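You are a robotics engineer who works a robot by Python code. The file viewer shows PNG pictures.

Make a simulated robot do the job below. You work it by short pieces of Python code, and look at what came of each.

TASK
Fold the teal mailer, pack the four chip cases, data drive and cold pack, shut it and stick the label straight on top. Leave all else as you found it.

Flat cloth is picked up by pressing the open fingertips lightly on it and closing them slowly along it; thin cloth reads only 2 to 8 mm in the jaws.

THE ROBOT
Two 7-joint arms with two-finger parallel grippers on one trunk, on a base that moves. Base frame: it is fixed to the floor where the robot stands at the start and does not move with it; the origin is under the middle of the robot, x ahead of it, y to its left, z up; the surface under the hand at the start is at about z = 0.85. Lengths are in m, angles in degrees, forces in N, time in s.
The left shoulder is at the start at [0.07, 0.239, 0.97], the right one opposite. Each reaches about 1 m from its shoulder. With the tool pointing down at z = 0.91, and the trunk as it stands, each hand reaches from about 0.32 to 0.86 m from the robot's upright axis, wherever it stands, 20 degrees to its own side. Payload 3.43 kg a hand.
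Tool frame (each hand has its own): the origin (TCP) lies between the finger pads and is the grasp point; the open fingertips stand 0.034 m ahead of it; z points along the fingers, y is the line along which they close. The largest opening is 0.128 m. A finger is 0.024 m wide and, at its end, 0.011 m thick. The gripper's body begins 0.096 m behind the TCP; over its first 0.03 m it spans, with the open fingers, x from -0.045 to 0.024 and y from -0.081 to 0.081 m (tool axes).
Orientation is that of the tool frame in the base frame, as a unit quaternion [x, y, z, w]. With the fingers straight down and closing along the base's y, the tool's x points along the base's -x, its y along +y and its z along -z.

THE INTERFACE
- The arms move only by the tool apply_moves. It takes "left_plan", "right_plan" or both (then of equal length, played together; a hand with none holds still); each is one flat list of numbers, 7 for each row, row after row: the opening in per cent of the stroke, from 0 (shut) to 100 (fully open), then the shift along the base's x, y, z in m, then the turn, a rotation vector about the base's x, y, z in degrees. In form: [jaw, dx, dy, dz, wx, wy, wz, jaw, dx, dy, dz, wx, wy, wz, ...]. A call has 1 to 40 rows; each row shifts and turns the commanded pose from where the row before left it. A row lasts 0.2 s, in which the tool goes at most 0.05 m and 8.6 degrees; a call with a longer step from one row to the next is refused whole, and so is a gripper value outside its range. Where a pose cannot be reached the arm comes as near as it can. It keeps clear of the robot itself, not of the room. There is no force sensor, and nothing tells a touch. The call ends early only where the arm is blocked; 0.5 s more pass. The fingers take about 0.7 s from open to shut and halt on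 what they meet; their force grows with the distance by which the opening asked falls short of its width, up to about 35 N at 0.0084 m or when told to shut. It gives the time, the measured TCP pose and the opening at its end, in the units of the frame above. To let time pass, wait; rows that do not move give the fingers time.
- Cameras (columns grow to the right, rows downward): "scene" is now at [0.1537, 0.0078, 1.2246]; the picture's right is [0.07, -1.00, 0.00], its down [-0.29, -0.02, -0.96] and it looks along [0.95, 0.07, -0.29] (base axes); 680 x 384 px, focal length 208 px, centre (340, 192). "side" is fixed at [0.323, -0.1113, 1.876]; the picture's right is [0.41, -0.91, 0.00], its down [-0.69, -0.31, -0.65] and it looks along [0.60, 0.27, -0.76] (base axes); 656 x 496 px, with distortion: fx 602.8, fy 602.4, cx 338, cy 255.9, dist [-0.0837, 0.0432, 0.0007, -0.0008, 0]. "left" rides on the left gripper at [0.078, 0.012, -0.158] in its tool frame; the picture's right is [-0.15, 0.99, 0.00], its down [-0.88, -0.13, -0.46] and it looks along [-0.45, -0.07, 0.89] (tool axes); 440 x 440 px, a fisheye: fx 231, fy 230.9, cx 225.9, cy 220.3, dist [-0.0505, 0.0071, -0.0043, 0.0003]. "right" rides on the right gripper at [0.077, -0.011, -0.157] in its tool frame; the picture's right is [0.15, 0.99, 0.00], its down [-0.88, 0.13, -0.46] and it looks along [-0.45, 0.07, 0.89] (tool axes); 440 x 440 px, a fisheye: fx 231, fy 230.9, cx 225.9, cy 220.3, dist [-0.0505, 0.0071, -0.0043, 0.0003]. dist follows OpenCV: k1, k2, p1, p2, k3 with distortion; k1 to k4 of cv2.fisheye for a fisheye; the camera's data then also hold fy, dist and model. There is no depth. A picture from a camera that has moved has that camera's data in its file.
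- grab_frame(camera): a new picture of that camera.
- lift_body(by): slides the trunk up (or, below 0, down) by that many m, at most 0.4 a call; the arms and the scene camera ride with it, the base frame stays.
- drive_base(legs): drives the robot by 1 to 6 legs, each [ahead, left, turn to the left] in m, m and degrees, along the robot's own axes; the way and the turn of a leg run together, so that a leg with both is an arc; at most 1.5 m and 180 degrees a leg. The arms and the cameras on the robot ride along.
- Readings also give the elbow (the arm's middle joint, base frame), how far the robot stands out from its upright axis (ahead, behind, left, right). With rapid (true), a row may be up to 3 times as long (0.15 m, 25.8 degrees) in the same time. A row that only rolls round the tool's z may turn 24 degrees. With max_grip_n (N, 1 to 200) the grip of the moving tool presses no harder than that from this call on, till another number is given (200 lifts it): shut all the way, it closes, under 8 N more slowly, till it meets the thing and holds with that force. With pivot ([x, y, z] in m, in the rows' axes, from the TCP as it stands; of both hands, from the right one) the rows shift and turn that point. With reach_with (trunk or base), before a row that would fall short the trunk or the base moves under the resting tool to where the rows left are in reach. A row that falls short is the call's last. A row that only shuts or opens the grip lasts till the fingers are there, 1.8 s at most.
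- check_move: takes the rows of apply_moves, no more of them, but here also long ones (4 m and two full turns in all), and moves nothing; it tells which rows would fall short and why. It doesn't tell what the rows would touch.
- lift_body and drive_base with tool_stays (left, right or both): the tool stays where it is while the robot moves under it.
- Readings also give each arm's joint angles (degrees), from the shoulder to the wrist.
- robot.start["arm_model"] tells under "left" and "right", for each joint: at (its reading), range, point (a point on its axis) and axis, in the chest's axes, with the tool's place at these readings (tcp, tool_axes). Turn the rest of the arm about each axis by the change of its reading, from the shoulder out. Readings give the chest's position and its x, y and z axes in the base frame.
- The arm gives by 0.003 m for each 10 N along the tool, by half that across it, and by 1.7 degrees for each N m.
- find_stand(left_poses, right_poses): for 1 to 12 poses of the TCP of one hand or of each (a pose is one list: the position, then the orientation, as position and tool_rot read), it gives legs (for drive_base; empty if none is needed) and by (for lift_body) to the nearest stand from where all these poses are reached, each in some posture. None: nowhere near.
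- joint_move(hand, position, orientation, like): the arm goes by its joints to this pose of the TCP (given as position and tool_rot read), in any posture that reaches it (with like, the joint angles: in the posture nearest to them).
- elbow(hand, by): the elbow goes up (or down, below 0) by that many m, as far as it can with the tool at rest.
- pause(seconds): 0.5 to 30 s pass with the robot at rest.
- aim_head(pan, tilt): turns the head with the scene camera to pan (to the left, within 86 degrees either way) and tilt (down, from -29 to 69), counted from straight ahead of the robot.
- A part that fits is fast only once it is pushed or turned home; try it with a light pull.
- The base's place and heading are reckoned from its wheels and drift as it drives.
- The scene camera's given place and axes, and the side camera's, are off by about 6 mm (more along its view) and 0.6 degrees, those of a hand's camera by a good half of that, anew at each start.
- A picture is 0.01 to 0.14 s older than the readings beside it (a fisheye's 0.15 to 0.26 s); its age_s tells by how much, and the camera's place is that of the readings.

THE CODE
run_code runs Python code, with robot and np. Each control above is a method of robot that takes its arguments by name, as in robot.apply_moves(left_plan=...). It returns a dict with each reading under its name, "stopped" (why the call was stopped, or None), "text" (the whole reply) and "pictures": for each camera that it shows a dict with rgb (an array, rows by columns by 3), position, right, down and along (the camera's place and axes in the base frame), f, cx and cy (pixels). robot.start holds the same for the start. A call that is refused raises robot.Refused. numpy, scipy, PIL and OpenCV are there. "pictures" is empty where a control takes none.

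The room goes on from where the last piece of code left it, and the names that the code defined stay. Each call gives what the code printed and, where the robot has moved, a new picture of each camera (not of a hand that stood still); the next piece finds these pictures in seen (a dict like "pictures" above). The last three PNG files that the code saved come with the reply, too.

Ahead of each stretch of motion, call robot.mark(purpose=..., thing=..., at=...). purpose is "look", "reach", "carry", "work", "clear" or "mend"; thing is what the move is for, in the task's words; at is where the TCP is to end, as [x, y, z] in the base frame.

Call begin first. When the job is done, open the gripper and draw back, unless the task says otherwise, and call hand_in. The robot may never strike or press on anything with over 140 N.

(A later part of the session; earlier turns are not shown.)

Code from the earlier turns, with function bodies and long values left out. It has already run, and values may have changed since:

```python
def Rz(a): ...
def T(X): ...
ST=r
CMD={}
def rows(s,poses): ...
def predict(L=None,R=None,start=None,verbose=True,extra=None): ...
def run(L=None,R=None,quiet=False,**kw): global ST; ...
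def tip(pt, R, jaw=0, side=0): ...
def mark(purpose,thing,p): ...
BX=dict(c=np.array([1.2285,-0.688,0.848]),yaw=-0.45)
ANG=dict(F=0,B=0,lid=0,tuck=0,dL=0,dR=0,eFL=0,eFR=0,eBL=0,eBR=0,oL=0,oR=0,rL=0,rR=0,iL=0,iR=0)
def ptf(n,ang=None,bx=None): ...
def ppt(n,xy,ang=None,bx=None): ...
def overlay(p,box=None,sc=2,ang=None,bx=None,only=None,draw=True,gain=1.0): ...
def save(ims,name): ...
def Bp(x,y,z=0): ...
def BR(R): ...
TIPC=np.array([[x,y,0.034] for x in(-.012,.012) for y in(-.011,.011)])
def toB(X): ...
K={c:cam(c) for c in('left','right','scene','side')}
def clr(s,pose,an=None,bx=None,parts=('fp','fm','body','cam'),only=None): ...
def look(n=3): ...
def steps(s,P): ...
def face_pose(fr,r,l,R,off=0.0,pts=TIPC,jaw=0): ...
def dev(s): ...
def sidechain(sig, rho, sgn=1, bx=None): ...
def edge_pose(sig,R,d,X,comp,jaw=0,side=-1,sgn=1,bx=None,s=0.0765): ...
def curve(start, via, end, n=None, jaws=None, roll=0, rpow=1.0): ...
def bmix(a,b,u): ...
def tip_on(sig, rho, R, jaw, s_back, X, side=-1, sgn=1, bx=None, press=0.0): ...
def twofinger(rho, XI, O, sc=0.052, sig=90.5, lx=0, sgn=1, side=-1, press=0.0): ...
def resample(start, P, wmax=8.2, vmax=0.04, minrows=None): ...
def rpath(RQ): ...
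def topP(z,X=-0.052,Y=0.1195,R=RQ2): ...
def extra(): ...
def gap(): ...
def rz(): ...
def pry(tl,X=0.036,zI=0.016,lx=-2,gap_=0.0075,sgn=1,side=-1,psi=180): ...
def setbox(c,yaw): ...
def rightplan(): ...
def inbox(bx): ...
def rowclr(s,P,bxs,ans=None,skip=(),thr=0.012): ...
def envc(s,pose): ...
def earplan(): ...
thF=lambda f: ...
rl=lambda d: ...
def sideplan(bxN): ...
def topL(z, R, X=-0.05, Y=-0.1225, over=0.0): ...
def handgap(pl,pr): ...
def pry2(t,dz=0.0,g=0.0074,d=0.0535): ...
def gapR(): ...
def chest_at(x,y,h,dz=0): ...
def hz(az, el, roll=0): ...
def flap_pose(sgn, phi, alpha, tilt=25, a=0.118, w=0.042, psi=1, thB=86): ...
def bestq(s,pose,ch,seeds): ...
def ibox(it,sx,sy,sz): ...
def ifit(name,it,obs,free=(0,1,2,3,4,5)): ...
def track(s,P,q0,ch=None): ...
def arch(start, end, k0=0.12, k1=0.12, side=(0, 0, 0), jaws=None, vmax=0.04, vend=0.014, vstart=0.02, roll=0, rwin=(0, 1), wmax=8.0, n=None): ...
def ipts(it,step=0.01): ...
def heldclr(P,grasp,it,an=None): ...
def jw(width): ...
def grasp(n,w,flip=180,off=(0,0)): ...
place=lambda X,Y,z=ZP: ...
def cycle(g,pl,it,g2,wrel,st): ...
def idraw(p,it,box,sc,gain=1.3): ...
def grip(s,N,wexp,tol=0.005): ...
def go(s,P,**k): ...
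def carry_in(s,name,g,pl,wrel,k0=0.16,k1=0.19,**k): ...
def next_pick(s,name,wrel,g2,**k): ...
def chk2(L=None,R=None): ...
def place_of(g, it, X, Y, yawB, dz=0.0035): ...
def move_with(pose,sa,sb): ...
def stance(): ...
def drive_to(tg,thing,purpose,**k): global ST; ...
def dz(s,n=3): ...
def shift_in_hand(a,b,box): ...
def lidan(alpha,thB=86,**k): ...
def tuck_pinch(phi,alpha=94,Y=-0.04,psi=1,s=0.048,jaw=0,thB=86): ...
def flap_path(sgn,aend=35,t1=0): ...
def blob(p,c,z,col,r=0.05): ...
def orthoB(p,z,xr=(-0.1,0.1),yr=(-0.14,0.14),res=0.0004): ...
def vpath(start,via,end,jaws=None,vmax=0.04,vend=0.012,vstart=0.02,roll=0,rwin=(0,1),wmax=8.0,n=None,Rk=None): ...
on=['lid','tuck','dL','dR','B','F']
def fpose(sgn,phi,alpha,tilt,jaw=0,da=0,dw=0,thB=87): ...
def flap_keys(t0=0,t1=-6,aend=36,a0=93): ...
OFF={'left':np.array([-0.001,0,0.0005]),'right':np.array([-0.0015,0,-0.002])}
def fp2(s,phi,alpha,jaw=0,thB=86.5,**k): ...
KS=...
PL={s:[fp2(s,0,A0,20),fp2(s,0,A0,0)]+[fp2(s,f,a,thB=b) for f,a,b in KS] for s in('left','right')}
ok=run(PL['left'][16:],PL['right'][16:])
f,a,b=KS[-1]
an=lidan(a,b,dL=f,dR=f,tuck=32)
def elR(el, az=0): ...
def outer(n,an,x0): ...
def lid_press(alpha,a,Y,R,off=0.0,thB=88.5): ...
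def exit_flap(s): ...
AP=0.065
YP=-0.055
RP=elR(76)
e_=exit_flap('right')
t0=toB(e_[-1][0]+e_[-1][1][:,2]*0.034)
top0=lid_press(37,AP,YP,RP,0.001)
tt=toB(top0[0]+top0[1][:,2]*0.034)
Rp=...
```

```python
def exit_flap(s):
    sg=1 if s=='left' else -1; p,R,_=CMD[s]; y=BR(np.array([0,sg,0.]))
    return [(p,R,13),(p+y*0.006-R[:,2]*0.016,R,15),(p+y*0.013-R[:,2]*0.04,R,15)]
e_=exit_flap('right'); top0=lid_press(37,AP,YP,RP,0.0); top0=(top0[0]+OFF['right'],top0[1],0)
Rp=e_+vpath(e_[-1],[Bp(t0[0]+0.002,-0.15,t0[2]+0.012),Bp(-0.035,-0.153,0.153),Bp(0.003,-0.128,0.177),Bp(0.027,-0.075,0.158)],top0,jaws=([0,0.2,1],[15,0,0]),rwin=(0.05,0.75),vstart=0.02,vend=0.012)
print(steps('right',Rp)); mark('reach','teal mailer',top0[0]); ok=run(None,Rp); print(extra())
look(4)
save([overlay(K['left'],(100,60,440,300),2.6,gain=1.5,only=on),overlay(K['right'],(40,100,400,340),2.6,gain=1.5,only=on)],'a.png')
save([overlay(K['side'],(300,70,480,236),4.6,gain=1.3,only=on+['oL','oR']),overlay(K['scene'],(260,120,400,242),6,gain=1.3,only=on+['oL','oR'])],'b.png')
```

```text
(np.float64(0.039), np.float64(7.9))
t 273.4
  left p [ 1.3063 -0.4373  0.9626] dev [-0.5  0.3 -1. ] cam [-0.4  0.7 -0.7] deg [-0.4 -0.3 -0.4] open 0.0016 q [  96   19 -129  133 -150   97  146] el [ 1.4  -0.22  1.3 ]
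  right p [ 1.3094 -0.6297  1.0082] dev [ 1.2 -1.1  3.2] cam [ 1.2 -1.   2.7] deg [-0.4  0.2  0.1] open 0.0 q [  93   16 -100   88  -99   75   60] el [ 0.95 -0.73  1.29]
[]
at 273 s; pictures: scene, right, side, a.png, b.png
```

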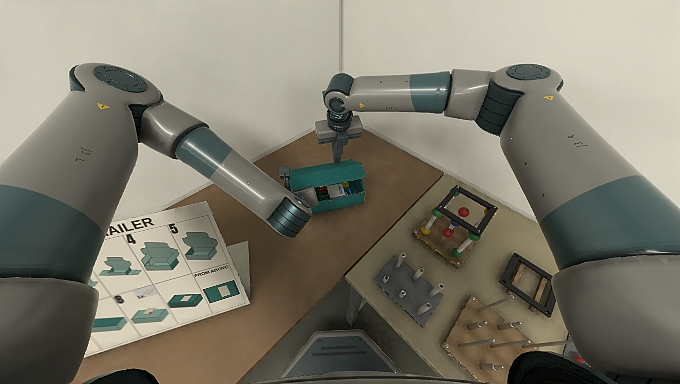

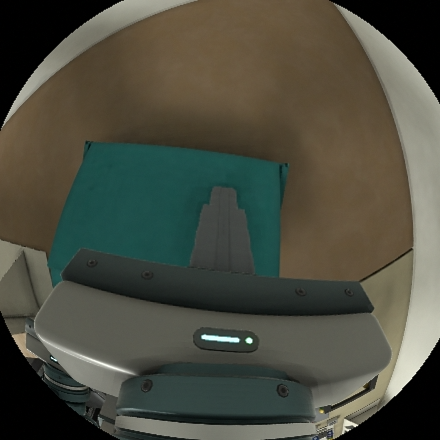

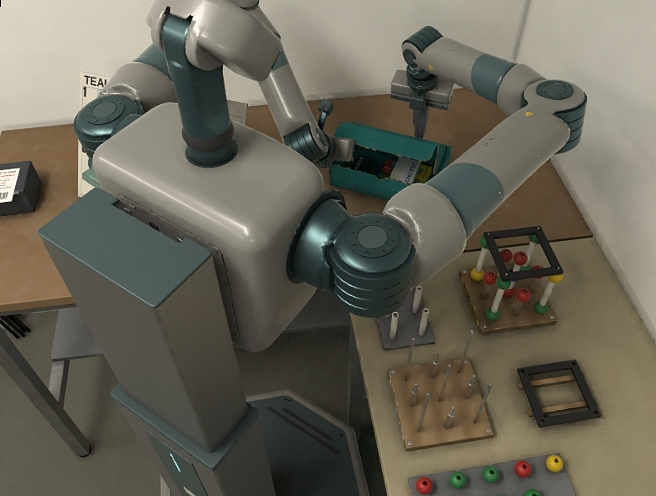

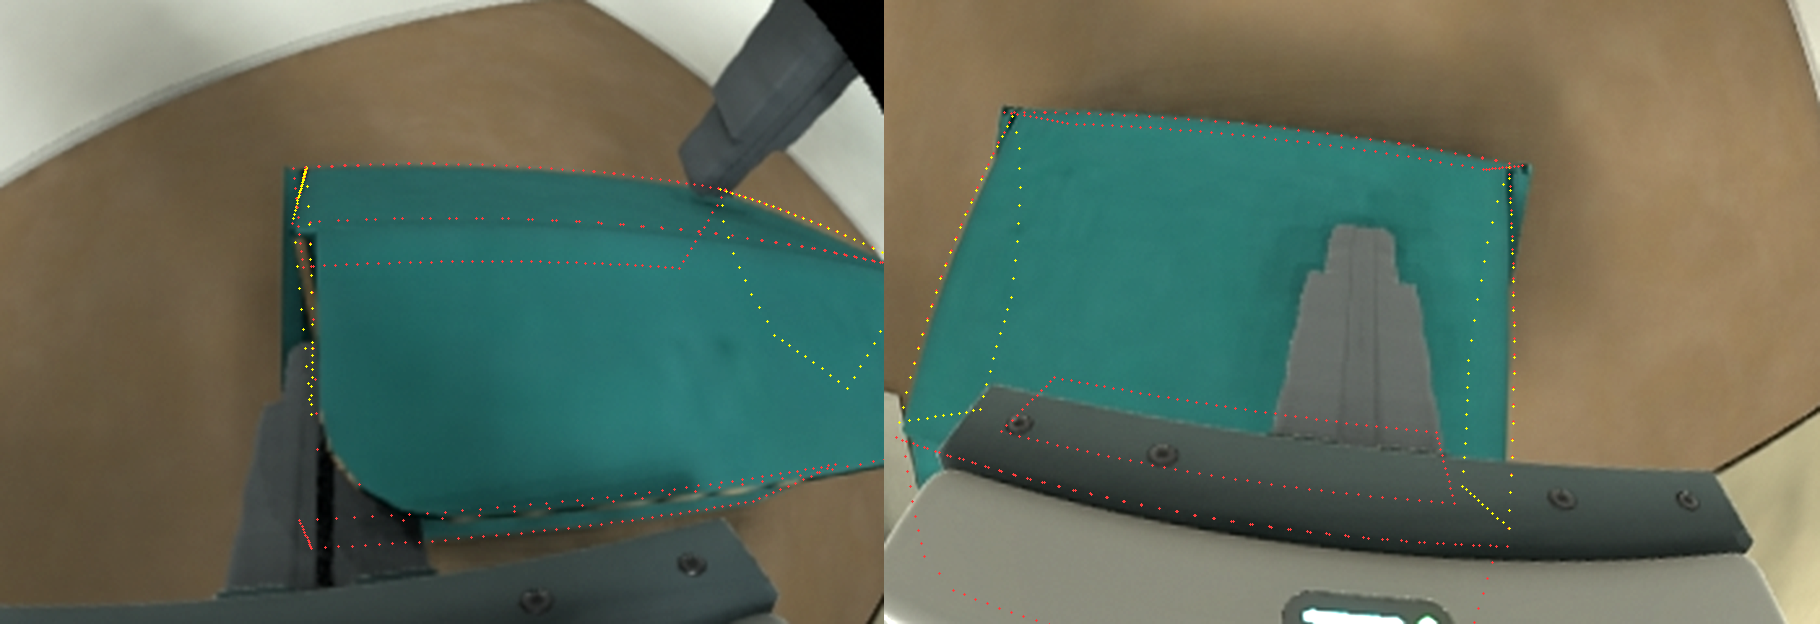

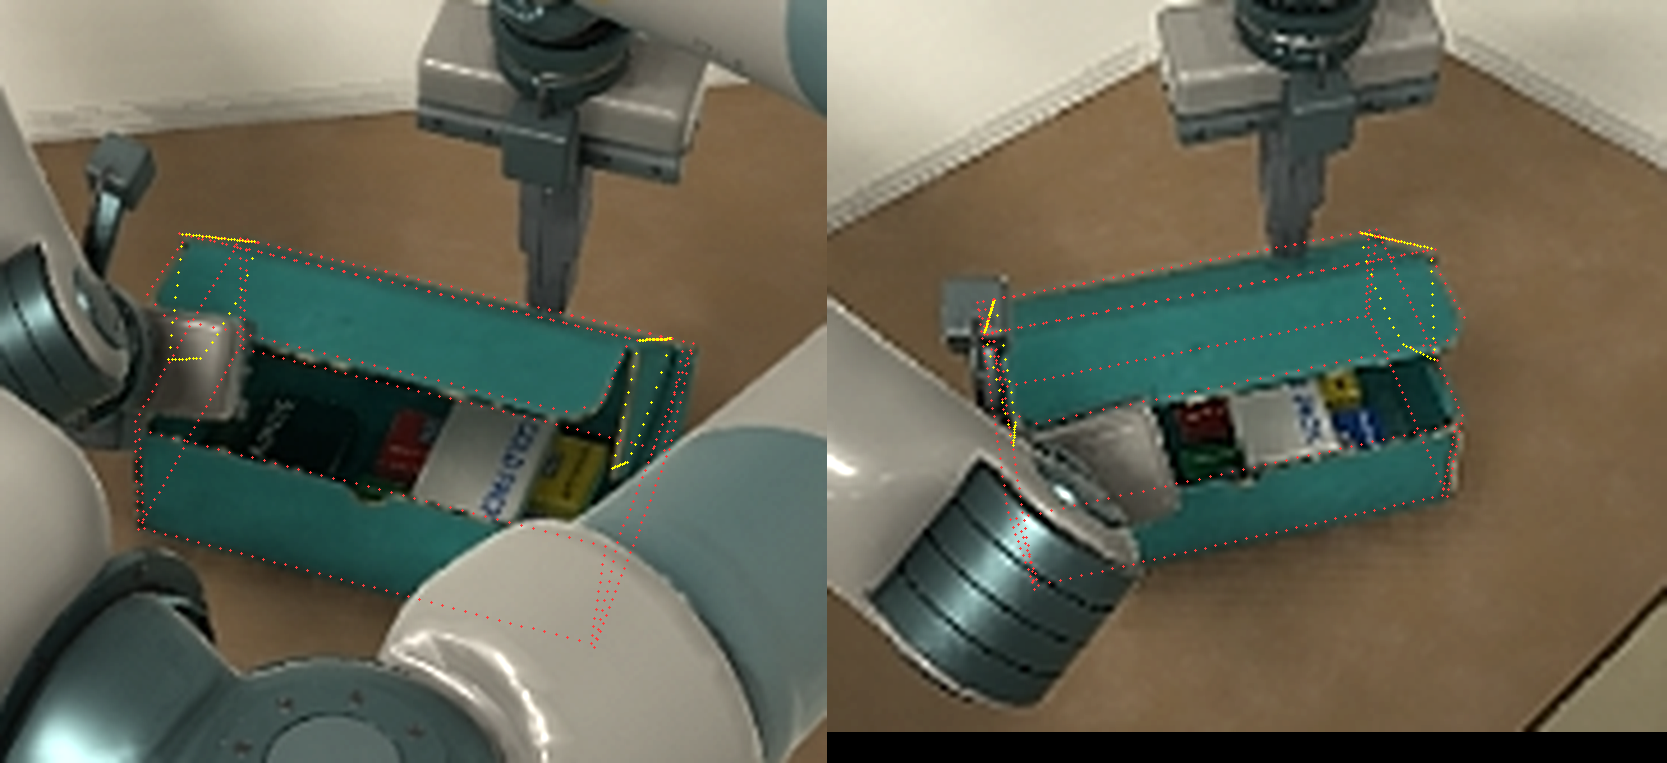

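```python
import inspect
look(3)
save([overlay(K['scene'],None,2,draw=False)],'a.png')
save([overlay(K['left'],None,2,draw=False),overlay(K['right'],None,2,draw=False)],'b.png')
save([overlay(K['side'],None,2,draw=False)],'c.png')
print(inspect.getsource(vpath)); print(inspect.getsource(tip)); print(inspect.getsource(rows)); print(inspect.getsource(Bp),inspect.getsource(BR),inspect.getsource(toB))
```

```text
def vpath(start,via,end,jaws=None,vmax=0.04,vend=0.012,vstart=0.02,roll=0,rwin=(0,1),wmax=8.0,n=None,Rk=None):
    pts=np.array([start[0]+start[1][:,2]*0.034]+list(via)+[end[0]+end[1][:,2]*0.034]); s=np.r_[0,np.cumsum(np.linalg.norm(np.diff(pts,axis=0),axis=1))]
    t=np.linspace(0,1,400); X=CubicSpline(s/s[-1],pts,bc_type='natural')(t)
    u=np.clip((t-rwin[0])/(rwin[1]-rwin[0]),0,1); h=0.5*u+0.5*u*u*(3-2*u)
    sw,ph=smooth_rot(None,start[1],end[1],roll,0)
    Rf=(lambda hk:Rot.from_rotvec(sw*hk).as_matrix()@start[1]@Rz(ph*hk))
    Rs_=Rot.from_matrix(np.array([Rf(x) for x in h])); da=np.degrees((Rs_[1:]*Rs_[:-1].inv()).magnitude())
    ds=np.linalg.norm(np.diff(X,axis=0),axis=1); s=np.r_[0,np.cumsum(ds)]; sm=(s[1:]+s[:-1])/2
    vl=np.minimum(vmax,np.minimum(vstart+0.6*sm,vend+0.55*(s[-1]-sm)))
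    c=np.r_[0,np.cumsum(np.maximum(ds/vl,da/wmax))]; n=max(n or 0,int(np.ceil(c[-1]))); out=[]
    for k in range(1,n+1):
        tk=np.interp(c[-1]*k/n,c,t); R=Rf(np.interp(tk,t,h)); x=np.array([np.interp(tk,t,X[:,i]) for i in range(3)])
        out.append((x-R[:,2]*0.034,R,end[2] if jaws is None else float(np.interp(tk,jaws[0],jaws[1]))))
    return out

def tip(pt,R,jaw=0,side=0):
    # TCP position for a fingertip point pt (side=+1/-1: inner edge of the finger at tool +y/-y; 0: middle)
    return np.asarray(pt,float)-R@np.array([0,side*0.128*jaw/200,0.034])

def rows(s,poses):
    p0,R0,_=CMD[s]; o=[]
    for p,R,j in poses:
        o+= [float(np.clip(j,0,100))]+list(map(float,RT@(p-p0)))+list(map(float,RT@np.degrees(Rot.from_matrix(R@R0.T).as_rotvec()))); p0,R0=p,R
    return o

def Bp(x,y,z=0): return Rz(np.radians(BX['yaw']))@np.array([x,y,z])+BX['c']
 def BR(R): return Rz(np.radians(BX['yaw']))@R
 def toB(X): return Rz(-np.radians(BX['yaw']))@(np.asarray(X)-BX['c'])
at 273 s; pictures: a.png, b.png, c.png
```

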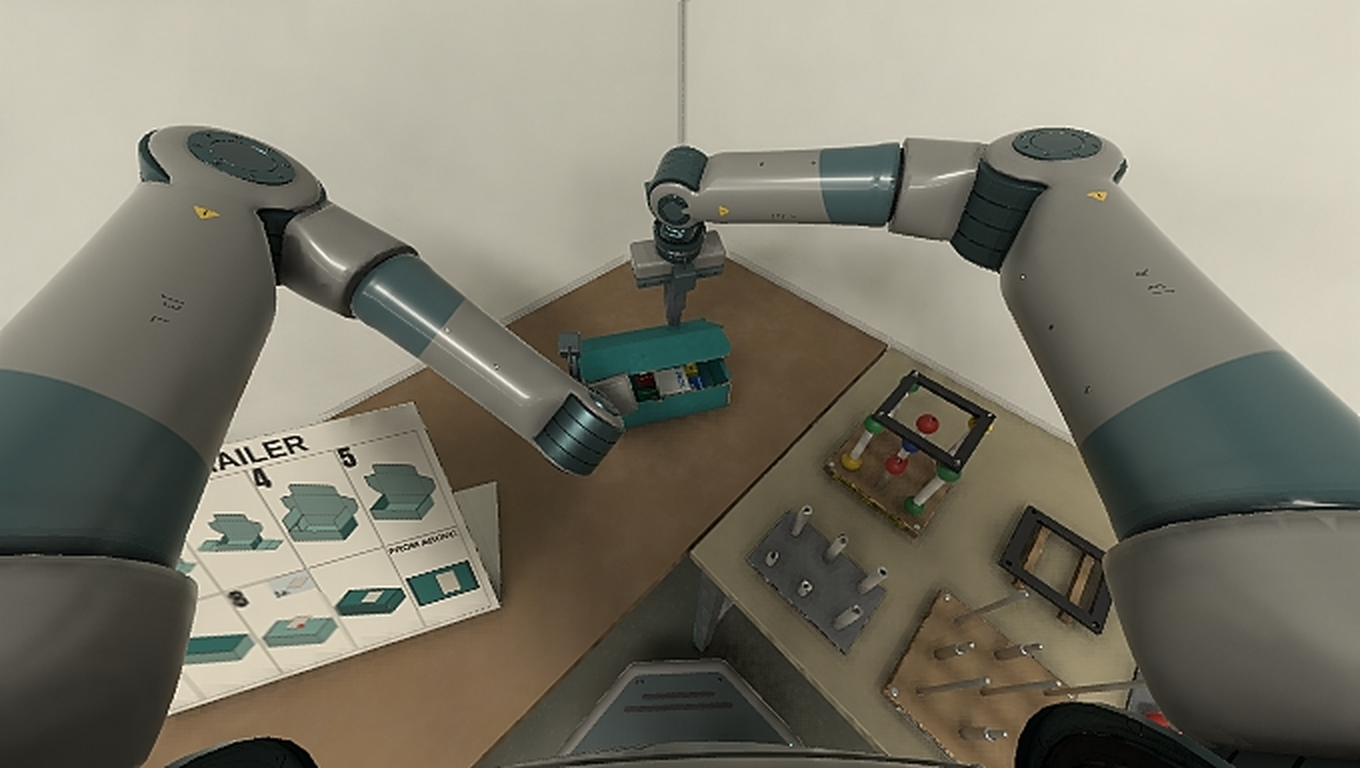

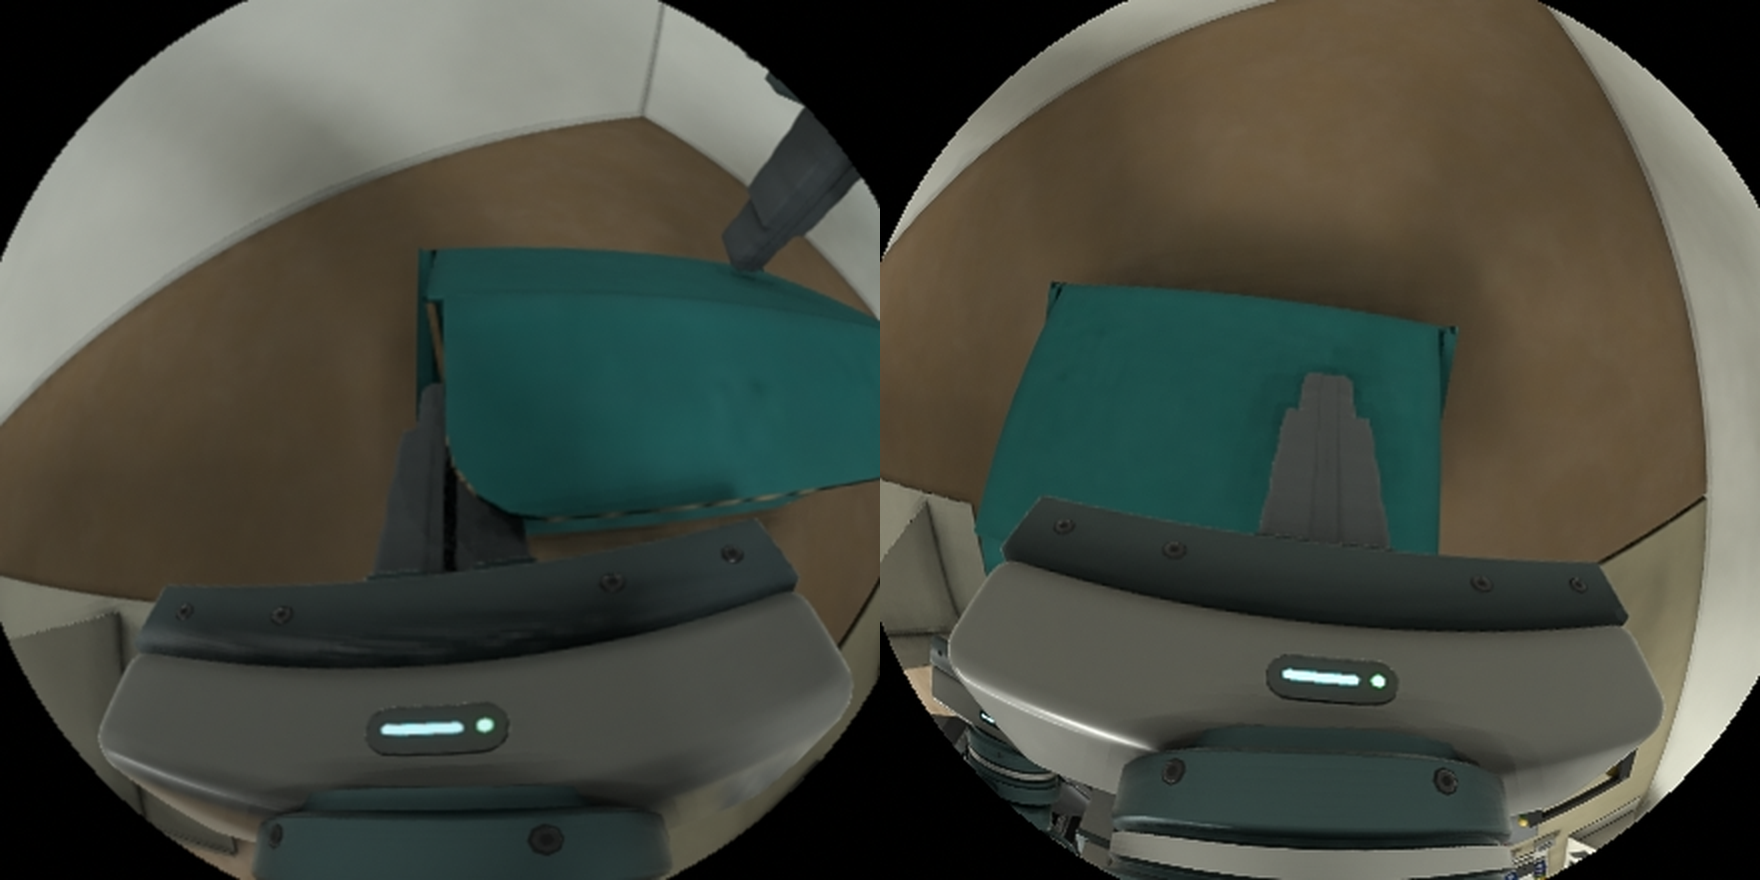

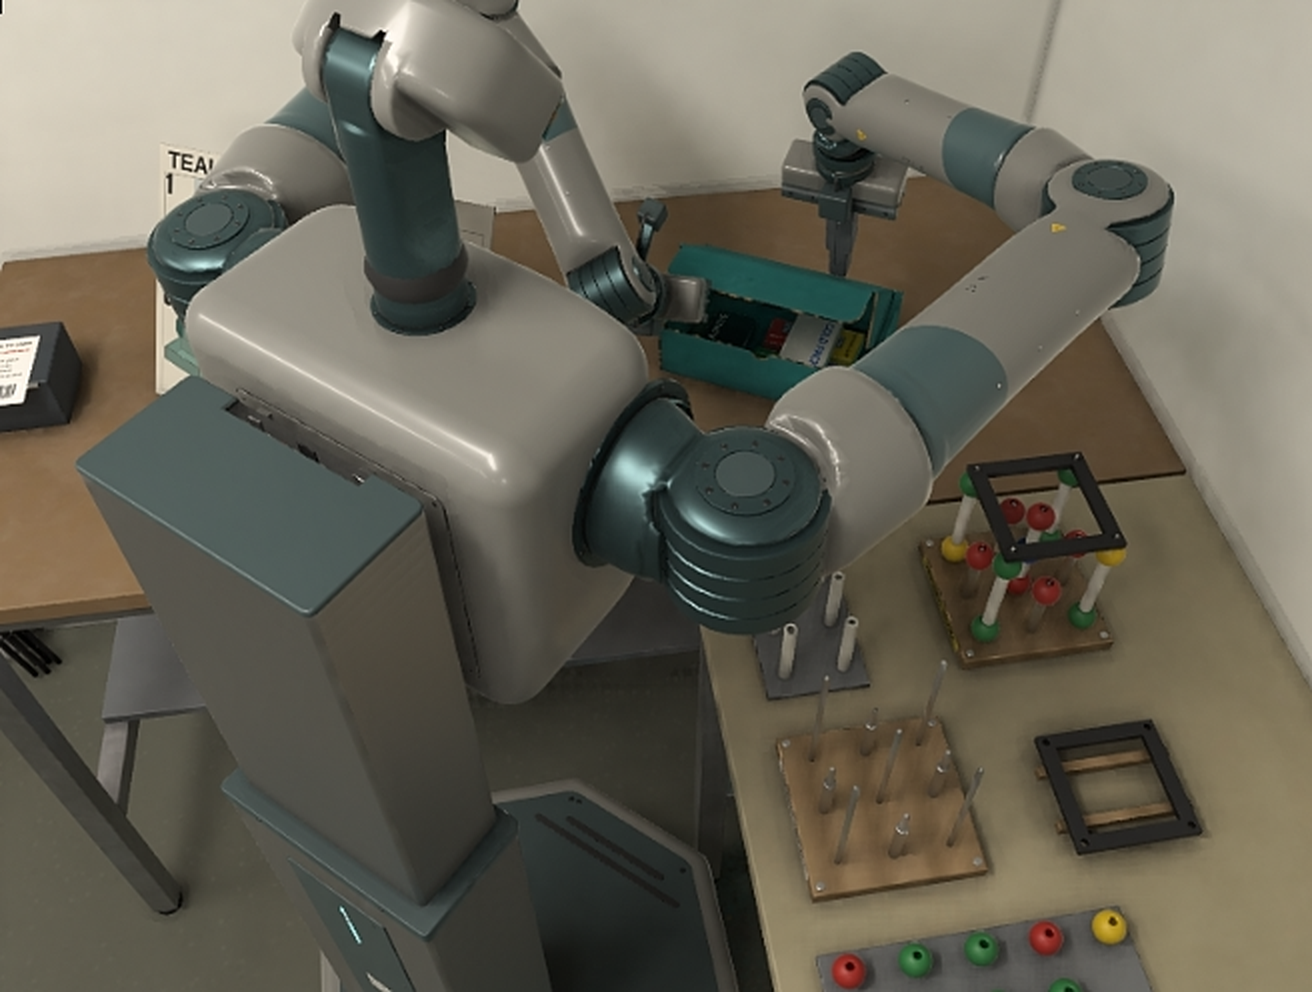

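```python
an=lidan(37,88.5,tuck=33)
onl=['F','B','lid','tuck','dL','dR','oL','oR']
save([overlay(K['scene'],(260,140,390,230),8,ang=an,only=onl,gain=1.4)],'a.png')
save([overlay(K['left'],(180,100,440,300),3.5,ang=an,only=onl,gain=1.4),overlay(K['right'],(30,120,320,300),3.2,ang=an,only=onl,gain=1.4)],'b.png')
save([overlay(K['side'],(310,100,470,210),7,ang=an,only=onl,gain=1.4)],'c.png')
print(dev('left'),dev('right'),on,AP,YP)
print(TIPC)
for al,ph in [(37,33),(36,48),(35,63),(34,78),(32,92),(30,106),(25,106),(21,105),(16,100),(10,95),(0,90)]:
    a=lidan(al,88.5,tuck=ph)
    print(al,ph,'hinge',toB(ppt('tuck',[0.3165,0],a)).round(4),'edge',toB(ppt('tuck',[0.3855,0],a)).round(4))
print('F top',toB(ppt('F',[-0.1555,0])))
```

```text
[-0.0004  0.0005 -0.0008] [ 0.0012 -0.0011  0.003 ] ['lid', 'tuck', 'dL', 'dR', 'B', 'F'] 0.065 -0.055
[[-0.012 -0.011  0.034]
 [-0.012  0.011  0.034]
 [ 0.012 -0.011  0.034]
 [ 0.012  0.011  0.034]]
37 33 hinge [-0.0453  0.      0.1723] edge [-0.1141 -0.      0.1771]
36 48 hinge [-0.047 -0.     0.17 ] edge [-0.1144  0.      0.1557]
35 63 hinge [-0.0486 -0.      0.1677] edge [-0.1095  0.      0.1354]
34 78 hinge [-0.0502  0.      0.1654] edge [-0.0998  0.      0.1175]
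32 92 hinge [-0.0532 -0.      0.1608] edge [-0.0877 -0.      0.101 ]
30 106 hinge [-0.0561  0.      0.156 ] edge [-0.0728 -0.      0.089 ]
25 106 hinge [-0.0625  0.      0.1436] edge [-0.0733 -0.      0.0754]
21 105 hinge [-0.0669  0.      0.1333] edge [-0.0741  0.      0.0647]
16 100 hinge [-0.0713 -0.      0.1201] edge [-0.0785 -0.      0.0515]
10 95 hinge [-0.0751  0.      0.1038] edge [-0.0811 -0.      0.035 ]
0 90 hinge [-0.0775  0.      0.076 ] edge [-0.0775  0.      0.007 ]
F top [-0.0865 -0.      0.0748]
at 273 s; pictures: a.png, b.png, c.png
```

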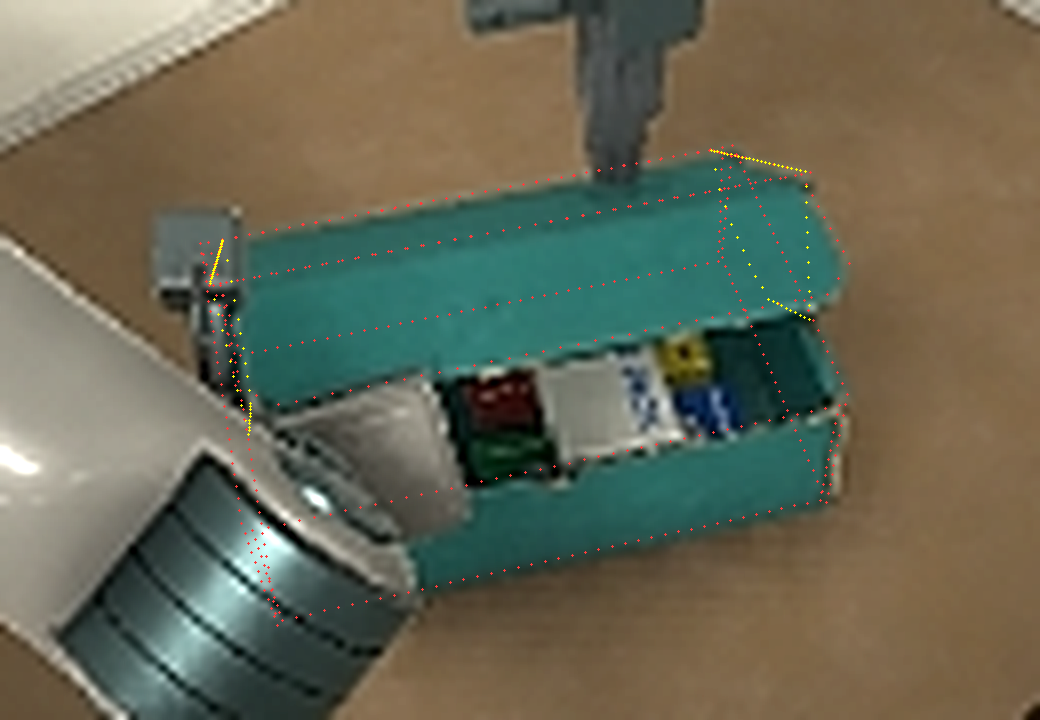

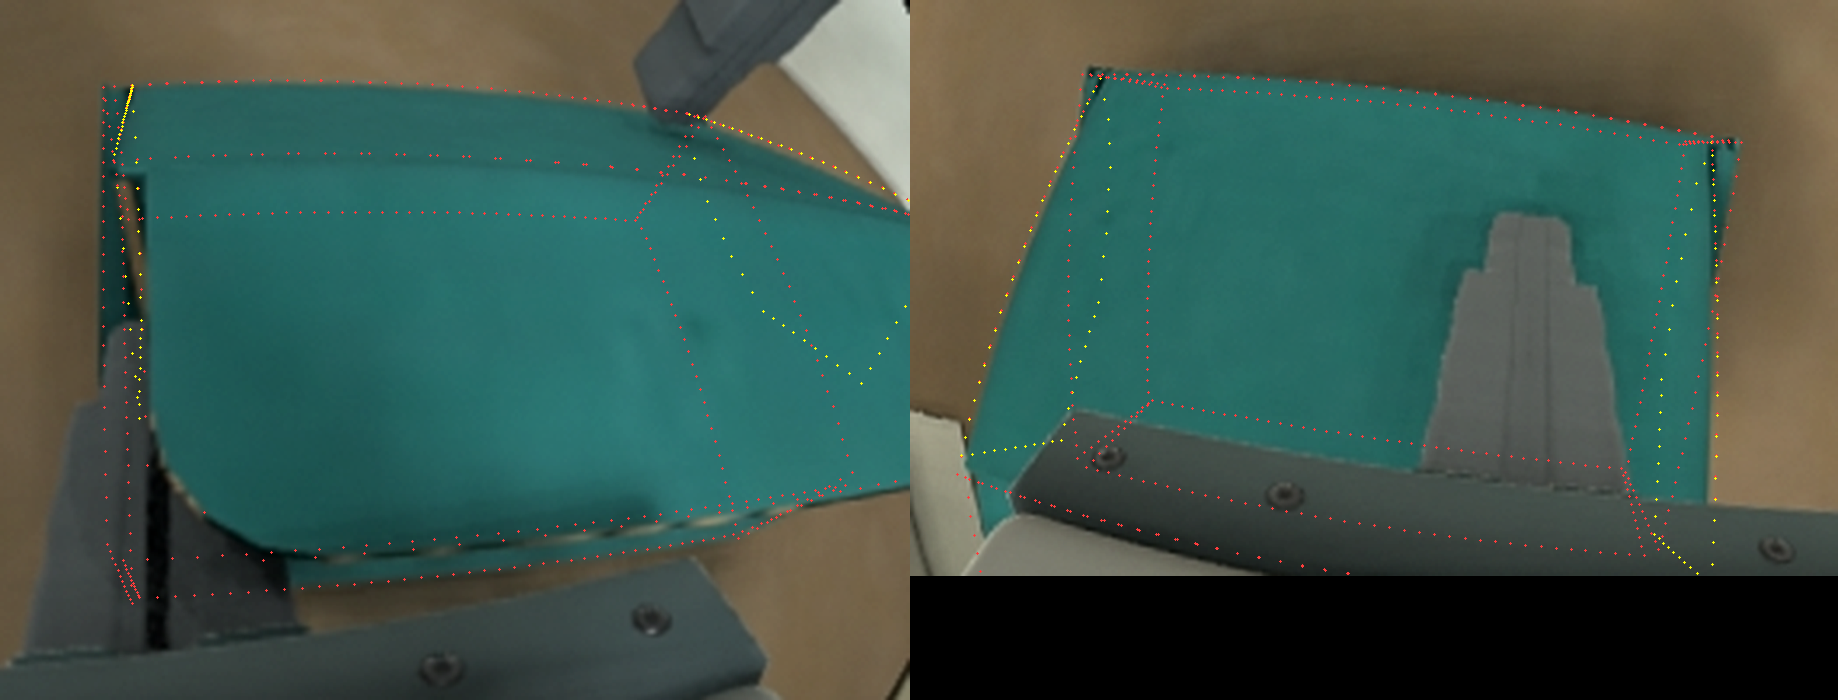

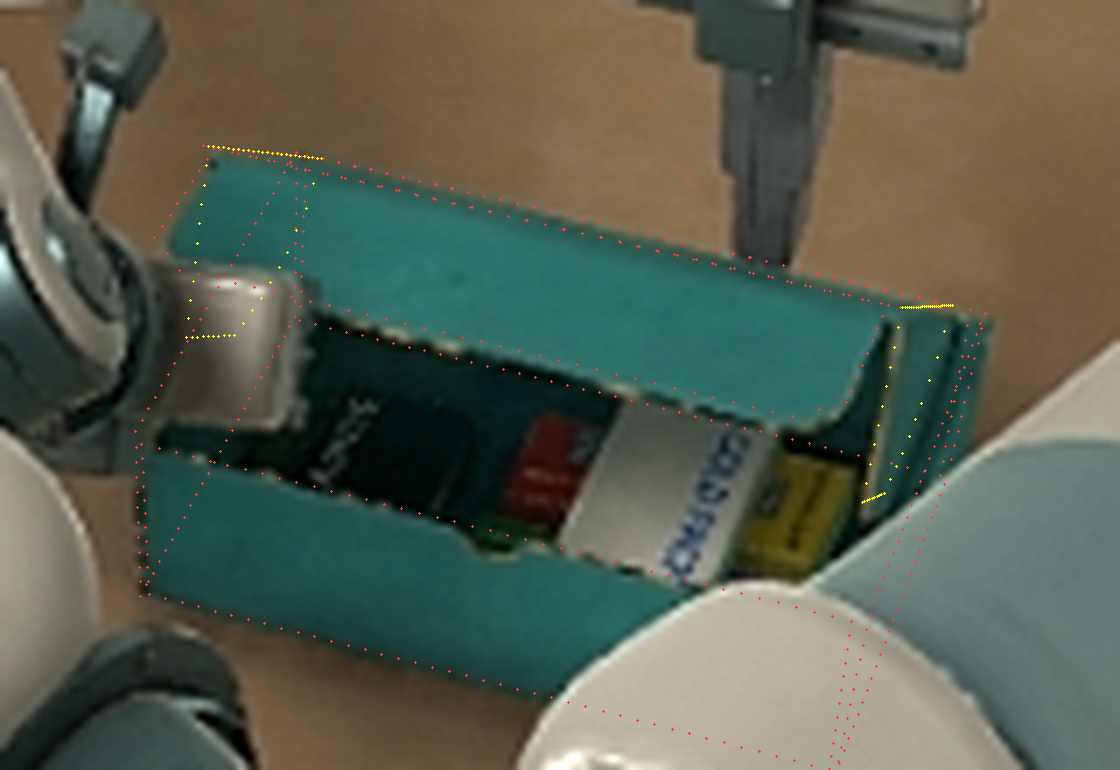

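```python
onl=['lid','tuck']
save([overlay(K['scene'],(260,140,390,230),8,ang=an,only=onl,gain=1.4)],'a.png')
save([overlay(K['left'],(180,100,440,300),3.5,ang=an,only=onl,gain=1.4),overlay(K['right'],(30,120,320,300),3.2,ang=an,only=onl,gain=1.4)],'b.png')
save([overlay(K['side'],(310,100,470,210),7,ang=an,only=onl,gain=1.4)],'c.png')
```

```text
at 273 s; pictures: a.png, b.png, c.png
```

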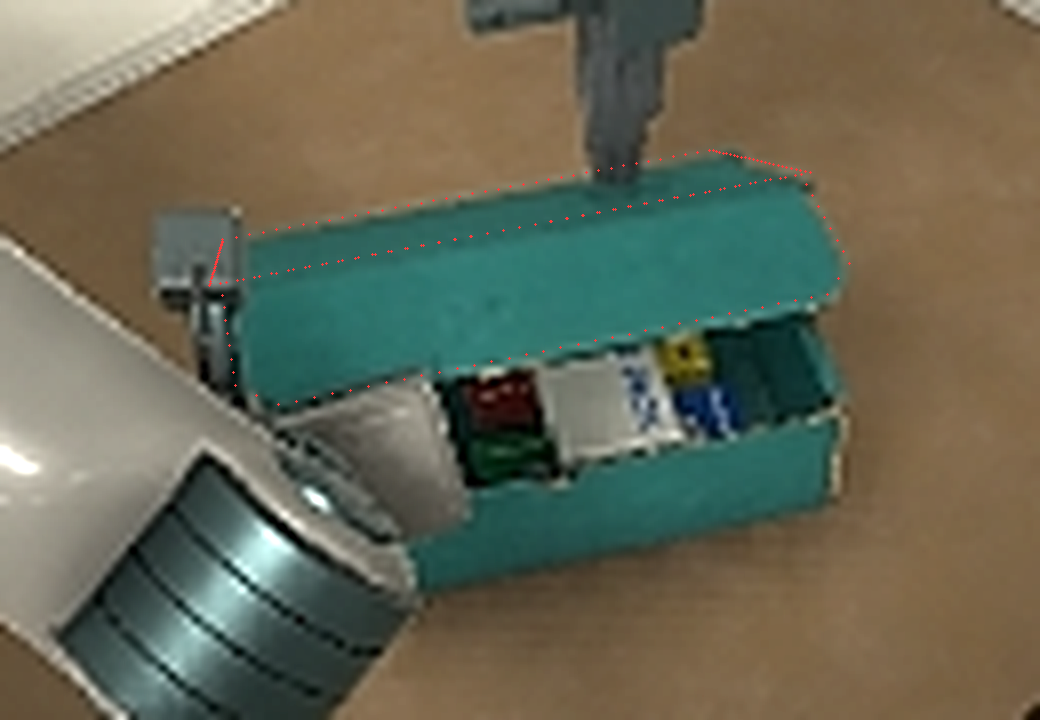

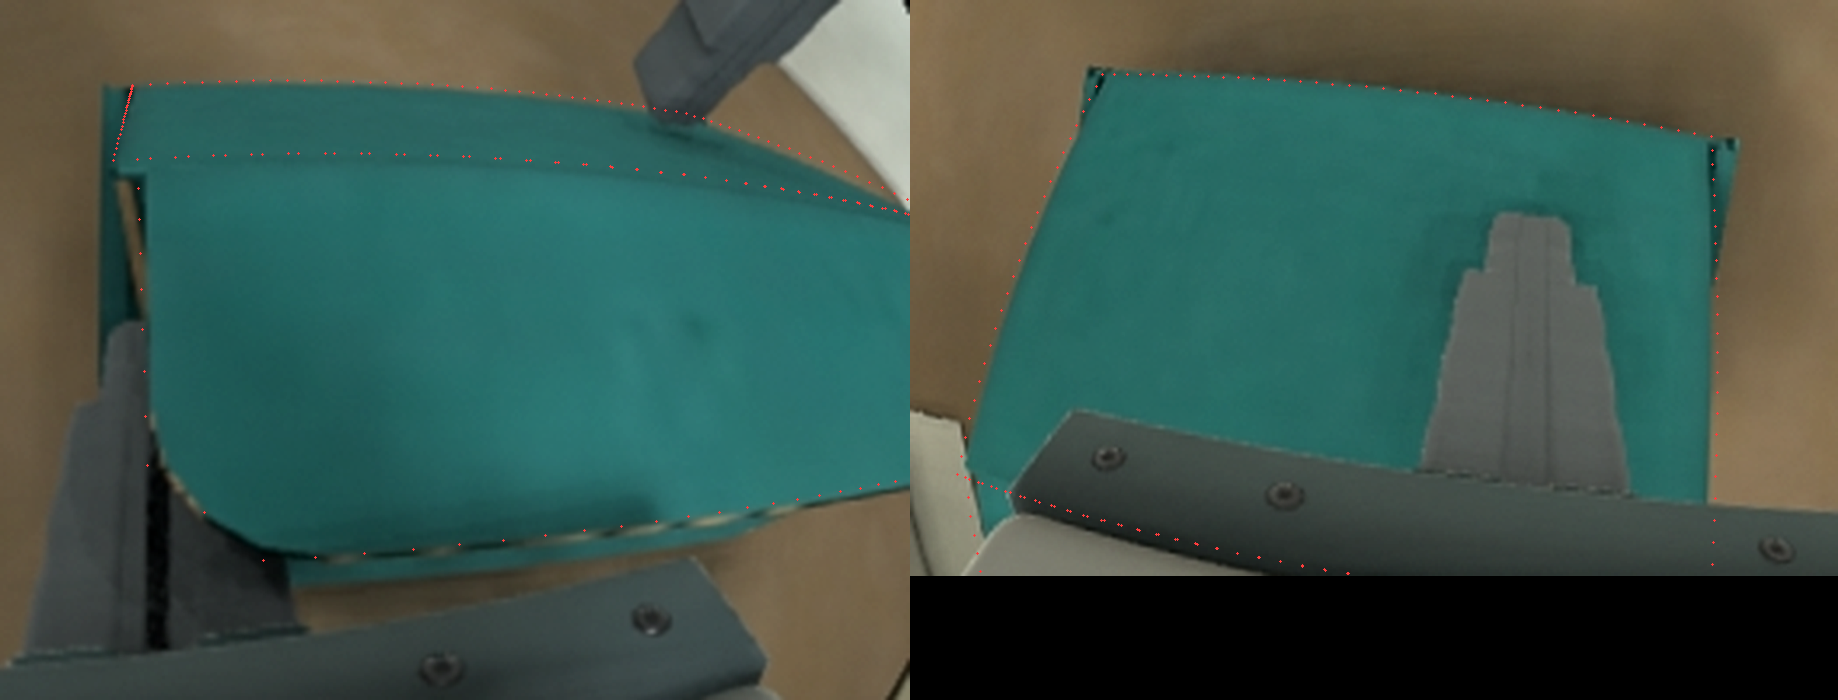

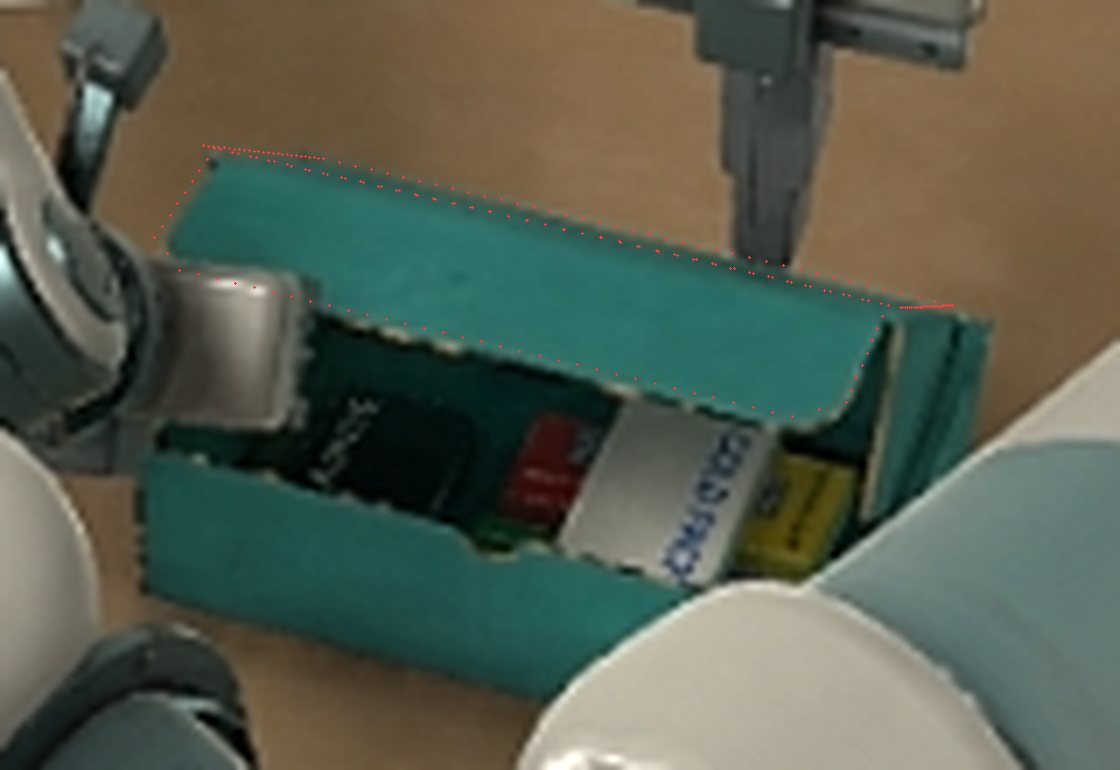

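```python
p,R,_=CMD['left']; print('tcpB',toB(p).round(4),'tipB',toB(p+R[:,2]*0.034).round(4))
YL=0.05; RL=elR(60)
def tuck_press(al,ph,s,R,Y=YL,off=0.0): return face_pose(outer('tuck',lidan(al,88.5,tuck=ph),0.3165),s,Y,R,off)
seq=[(37,33,0.052,60),(36,48,0.050,58),(35,63,0.048,56),(34,78,0.046,54),(32,92,0.044,50),(30,106,0.042,46),(25,106,0.036,46),(21,105,0.03,46),(16,100,0.026,46)]
for al,ph,s,el in seq:
    ps=tuck_press(al,ph,s,elR(el)); a=lidan(al,88.5,tuck=ph)
    print(al,ph,'tipB',toB(ps[0]+ps[1][:,2]*0.034).round(4),{k:round(float(v),4) for k,v in clr('left',ps,a).items() if v<0.015})
```

```text
tcpB [-0.0662  0.1108  0.1131] tipB [-0.0397  0.1107  0.0917]
37 33 tipB [-0.0966  0.05    0.1838] {'tuck': -0.0003}
36 48 tipB [-0.097   0.05    0.1648] {'tuck': -0.0003}
35 63 tipB [-0.0921  0.05    0.1474] {'tuck': -0.0003}
34 78 tipB [-0.0852  0.05    0.1356] {'tuck': -0.0003}
32 92 tipB [-0.0798  0.05    0.1253] {'tuck': -0.0003}
30 106 tipB [-0.0736  0.05    0.1171] {'tuck': -0.0003}
25 106 tipB [-0.0765  0.05    0.1094] {'tuck': -0.0003}
21 105 tipB [-0.0789  0.05    0.1044] {'tuck': -0.0003}
16 100 tipB [-0.0829  0.05    0.0952] {'F': 0.0116, 'lid': 0.0122, 'tuck': -0.0003}
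at 273 s; pictures: none, as the robot has not moved
```

```python
print('right cmd vs model',(CMD['right'][0]-lid_press(37,AP,YP,RP)[0]).round(4), toB(CMD['right'][0]+RP[:,2]*0.034).round(4))
for al in (37,36,35,34): print(al,(lid_press(al,AP,YP,RP)[0]+OFF['right']-CMD['right'][0]).round(4))
def edge_pose(al,ph,R,Y,xe=0.0,off=0.0):
    a=lidan(al,88.5,tuck=ph); E_=ppt('tuck',[0.3855,Y,-0.0012],a); return (E_-R@np.array([xe,0,0.034+off]),R,0)
def corner_pose(al,ph,R,Y,s,off=0.0):
    a=lidan(al,88.5,tuck=ph); E_=ppt('tuck',[0.3165+s,Y,-0.0012-off],a); return (E_-R@np.array([0.012,0,0.034]),R,0)
def push_seq(Y,R):
    return [(37,edge_pose(37,33,R,Y,0.0)),(36.5,edge_pose(36.5,45,R,Y,0.0)),(36,edge_pose(36,56,R,Y,-0.001)),(35,corner_pose(35,68,R,Y,0.054)),(34,corner_pose(34,80,R,Y,0.051)),(32,corner_pose(32,93,R,Y,0.047)),(30,corner_pose(30,105,R,Y,0.043))]
for Y in (0.0,0.025,0.05):
  for el in (60,50):
    R=elR(el); S=push_seq(Y,R); pre=edge_pose(37,33,R,Y,0,0.008)
    ex=exit_flap('left'); 
    P=ex+vpath(ex[-1],[Bp(-0.105,0.125,0.143),Bp(-0.137,0.11,0.172),Bp(-0.135,0.5*(0.11+Y)-0.015,0.195)],pre,jaws=([0,0.4],[15,0]),rwin=(0.25,0.95),vstart=0.03)
    print('Y',Y,'el',el); print(rowclr('left',P,BX,an,thr=0.007))
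    Rr=[CMD['right']]*len(P)+[(lid_press(al,AP,YP,RP)[0]+OFF['right'],RP,0) for al,_ in S]
    predict(P+[ps for _,ps in S],Rr)
```

```text
right cmd vs model [-0.0015  0.     -0.002 ] [ 0.0356 -0.0557  0.1215]
37 [0. 0. 0.]
36 [-0.0008  0.0004 -0.0009]
35 [-0.0016  0.0009 -0.0018]
34 [-0.0023  0.0013 -0.0028]
Y 0.0 el 60
[(0, {'tuck': 0.005, 'dL': -0.0, 'eFL': 0.006, 'oL': 0.003, 'rL': 0.003, 'iL': 0.004}), (1, {'tuck': 0.004}), (2, {'tuck': 0.004}), (3, {'tuck': 0.006})]
rows 17 close: {'hands': (0.02, 16), 'lhand-rarm': (0.017, 16)}
  left q [  92.   14. -105.  118. -122.   91.  121.] elbow [ 1.379 -0.259  1.278] ikerr 0.0174
  right q [  92.   16. -100.   88. -100.   74.   61.] elbow [ 0.947 -0.732  1.28 ] ikerr 0.0001
Y 0.0 el 50
[(0, {'tuck': 0.005, 'dL': -0.0, 'eFL': 0.006, 'oL': 0.003, 'rL': 0.003, 'iL': 0.004}), (1, {'tuck': 0.004}), (2, {'tuck': 0.004}), (3, {'tuck': 0.006})]
rows 17 close: {'hands': (0.056, 16), 'lhand-rarm': (0.05, 16)}
  left q [  91.   11. -110.  122. -131.   97.  128.] elbow [ 1.366 -0.278  1.269] ikerr 0.018
  right q [  92.   16. -100.   88. -100.   74.   61.] elbow [ 0.947 -0.732  1.28 ] ikerr 0.0001
Y 0.025 el 60
[(0, {'tuck': 0.005, 'dL': -0.0, 'eFL': 0.006, 'oL': 0.003, 'rL': 0.003, 'iL': 0.004}), (1, {'tuck': 0.004}), (2, {'tuck': 0.004})]
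rows 16 close: {'hands': (0.025, 15), 'lhand-rarm': (0.029, 15)}
  left q [  95.   16. -109.  122. -121.   89.  123.] elbow [ 1.389 -0.241  1.295] ikerr 0.0159
  right q [  92.   16. -100.   88. -100.   74.   61.] elbow [ 0.947 -0.732  1.28 ] ikerr 0.0001
Y 0.025 el 50
[(0, {'tuck': 0.005, 'dL': -0.0, 'eFL': 0.006, 'oL': 0.003, 'rL': 0.003, 'iL': 0.004}), (1, {'tuck': 0.004}), (2, {'tuck': 0.004})]
rows 16 close: {'hands': (0.058, 15), 'lhand-rarm': (0.058, 15)}
  left q [  93.   13. -112.  125. -132.   96.  130.] elbow [ 1.377 -0.261  1.279] ikerr 0.0173
  right q [  92.   16. -100.   88. -100.   74.   61.] elbow [ 0.947 -0.732  1.28 ] ikerr 0.0001
Y 0.05 el 60
[(0, {'tuck': 0.005, 'dL': -0.0, 'eFL': 0.006, 'oL': 0.003, 'rL': 0.003, 'iL': 0.004}), (1, {'tuck': 0.004}), (2, {'tuck': 0.004}), (3, {'tuck': 0.006})]
rows 16 close: {'hands': (0.044, 15), 'lhand-rarm': (0.047, 15)}
  left q [  94.   20. -109.  125. -123.   89.  122.] elbow [ 1.402 -0.218  1.291] ikerr 0.0156
  right q [  92.   16. -100.   88. -100.   74.   61.] elbow [ 0.947 -0.732  1.28 ] ikerr 0.0001
Y 0.05 el 50
[(0, {'tuck': 0.005, 'dL': -0.0, 'eFL': 0.006, 'oL': 0.003, 'rL': 0.003, 'iL': 0.004}), (1, {'tuck': 0.004}), (2, {'tuck': 0.004}), (3, {'tuck': 0.006})]
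rows 16 close: {}
  left q [  93.   16. -113.  128. -133.   96.  130.] elbow [ 1.39  -0.241  1.281] ikerr 0.0143
  right q [  92.   16. -100.   88. -100.   74.   61.] elbow [ 0.947 -0.732  1.28 ] ikerr 0.0001
at 273 s; pictures: none, as the robot has not moved
```

```python
Y=0.015; R=elR(55); S=push_seq(Y,R); pre=edge_pose(37,33,R,Y,0,0.008)
ex=exit_flap('left')
for via,rw in [([Bp(-0.08,0.143,0.145),Bp(-0.09,0.142,0.18),Bp(-0.105,0.11,0.205),Bp(-0.122,0.05,0.203)],(0.0,0.7)),
               ([Bp(-0.09,0.14,0.14),Bp(-0.105,0.135,0.175),Bp(-0.115,0.10,0.2),Bp(-0.122,0.05,0.2)],(0.0,0.6))]:
    P=ex+vpath(ex[-1],via,pre,jaws=([0,0.25],[15,0]),rwin=rw,vstart=0.025,vmax=0.035)
    print(rowclr('left',P,BX,an,thr=0.009))
    Rr=[CMD['right']]*len(P)+[(lid_press(al,AP,YP,RP)[0]+OFF['right'],RP,0) for al,_ in S]
    predict(P+[ps for _,ps in S],Rr)
    print(chk2(P,None))
```

```text
[(0, {'tuck': 0.005, 'dL': -0.0, 'eFL': 0.006, 'oL': 0.003, 'rL': 0.003, 'iL': 0.004}), (1, {'tuck': 0.004, 'dL': 0.007}), (2, {'tuck': 0.004, 'dL': 0.008}), (3, {'tuck': 0.005}), (10, {'tuck': 0.007})]
rows 18 close: {'hands': (0.038, 17), 'lhand-rarm': (0.039, 17)}
  left q [ 101.   10. -118.  122. -123.   84.  132.] elbow [ 1.362 -0.275  1.339] ikerr 0.0024
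  right q [  92.   16. -100.   88. -100.   74.   61.] elbow [ 0.947 -0.732  1.28 ] ikerr 0.0001
left hand would fall short: row 5 (row 5: joint 4 at its end (1 is at the shoulder); short by 0.01 m and 1.0 degrees; another posture of the arm reaches the last pose; with reach_with the robot looks for a place from which the rows are in reach)
[(0, {'tuck': 0.005, 'dL': -0.0, 'eFL': 0.006, 'oL': 0.003, 'rL': 0.003, 'iL': 0.004}), (1, {'tuck': 0.004, 'dL': 0.007}), (2, {'tuck': 0.004, 'dL': 0.008}), (3, {'tuck': 0.008}), (9, {'tuck': 0.007})]
rows 17 close: {'hands': (0.038, 16), 'lhand-rarm': (0.039, 16)}
  left q [ 100.   11. -117.  122. -124.   85.  131.] elbow [ 1.364 -0.273  1.333] ikerr 0.0048
  right q [  92.   16. -100.   88. -100.   74.   61.] elbow [ 0.947 -0.732  1.28 ] ikerr 0.0001
left hand would fall short: row 5 (row 5: joint 4 at its end (1 is at the shoulder); short by 0.024 m and 4.0 degrees; another posture of the arm reaches the last pose; with reach_with the robot looks for a place from which the rows are in reach)
at 273 s; pictures: scene, side
```

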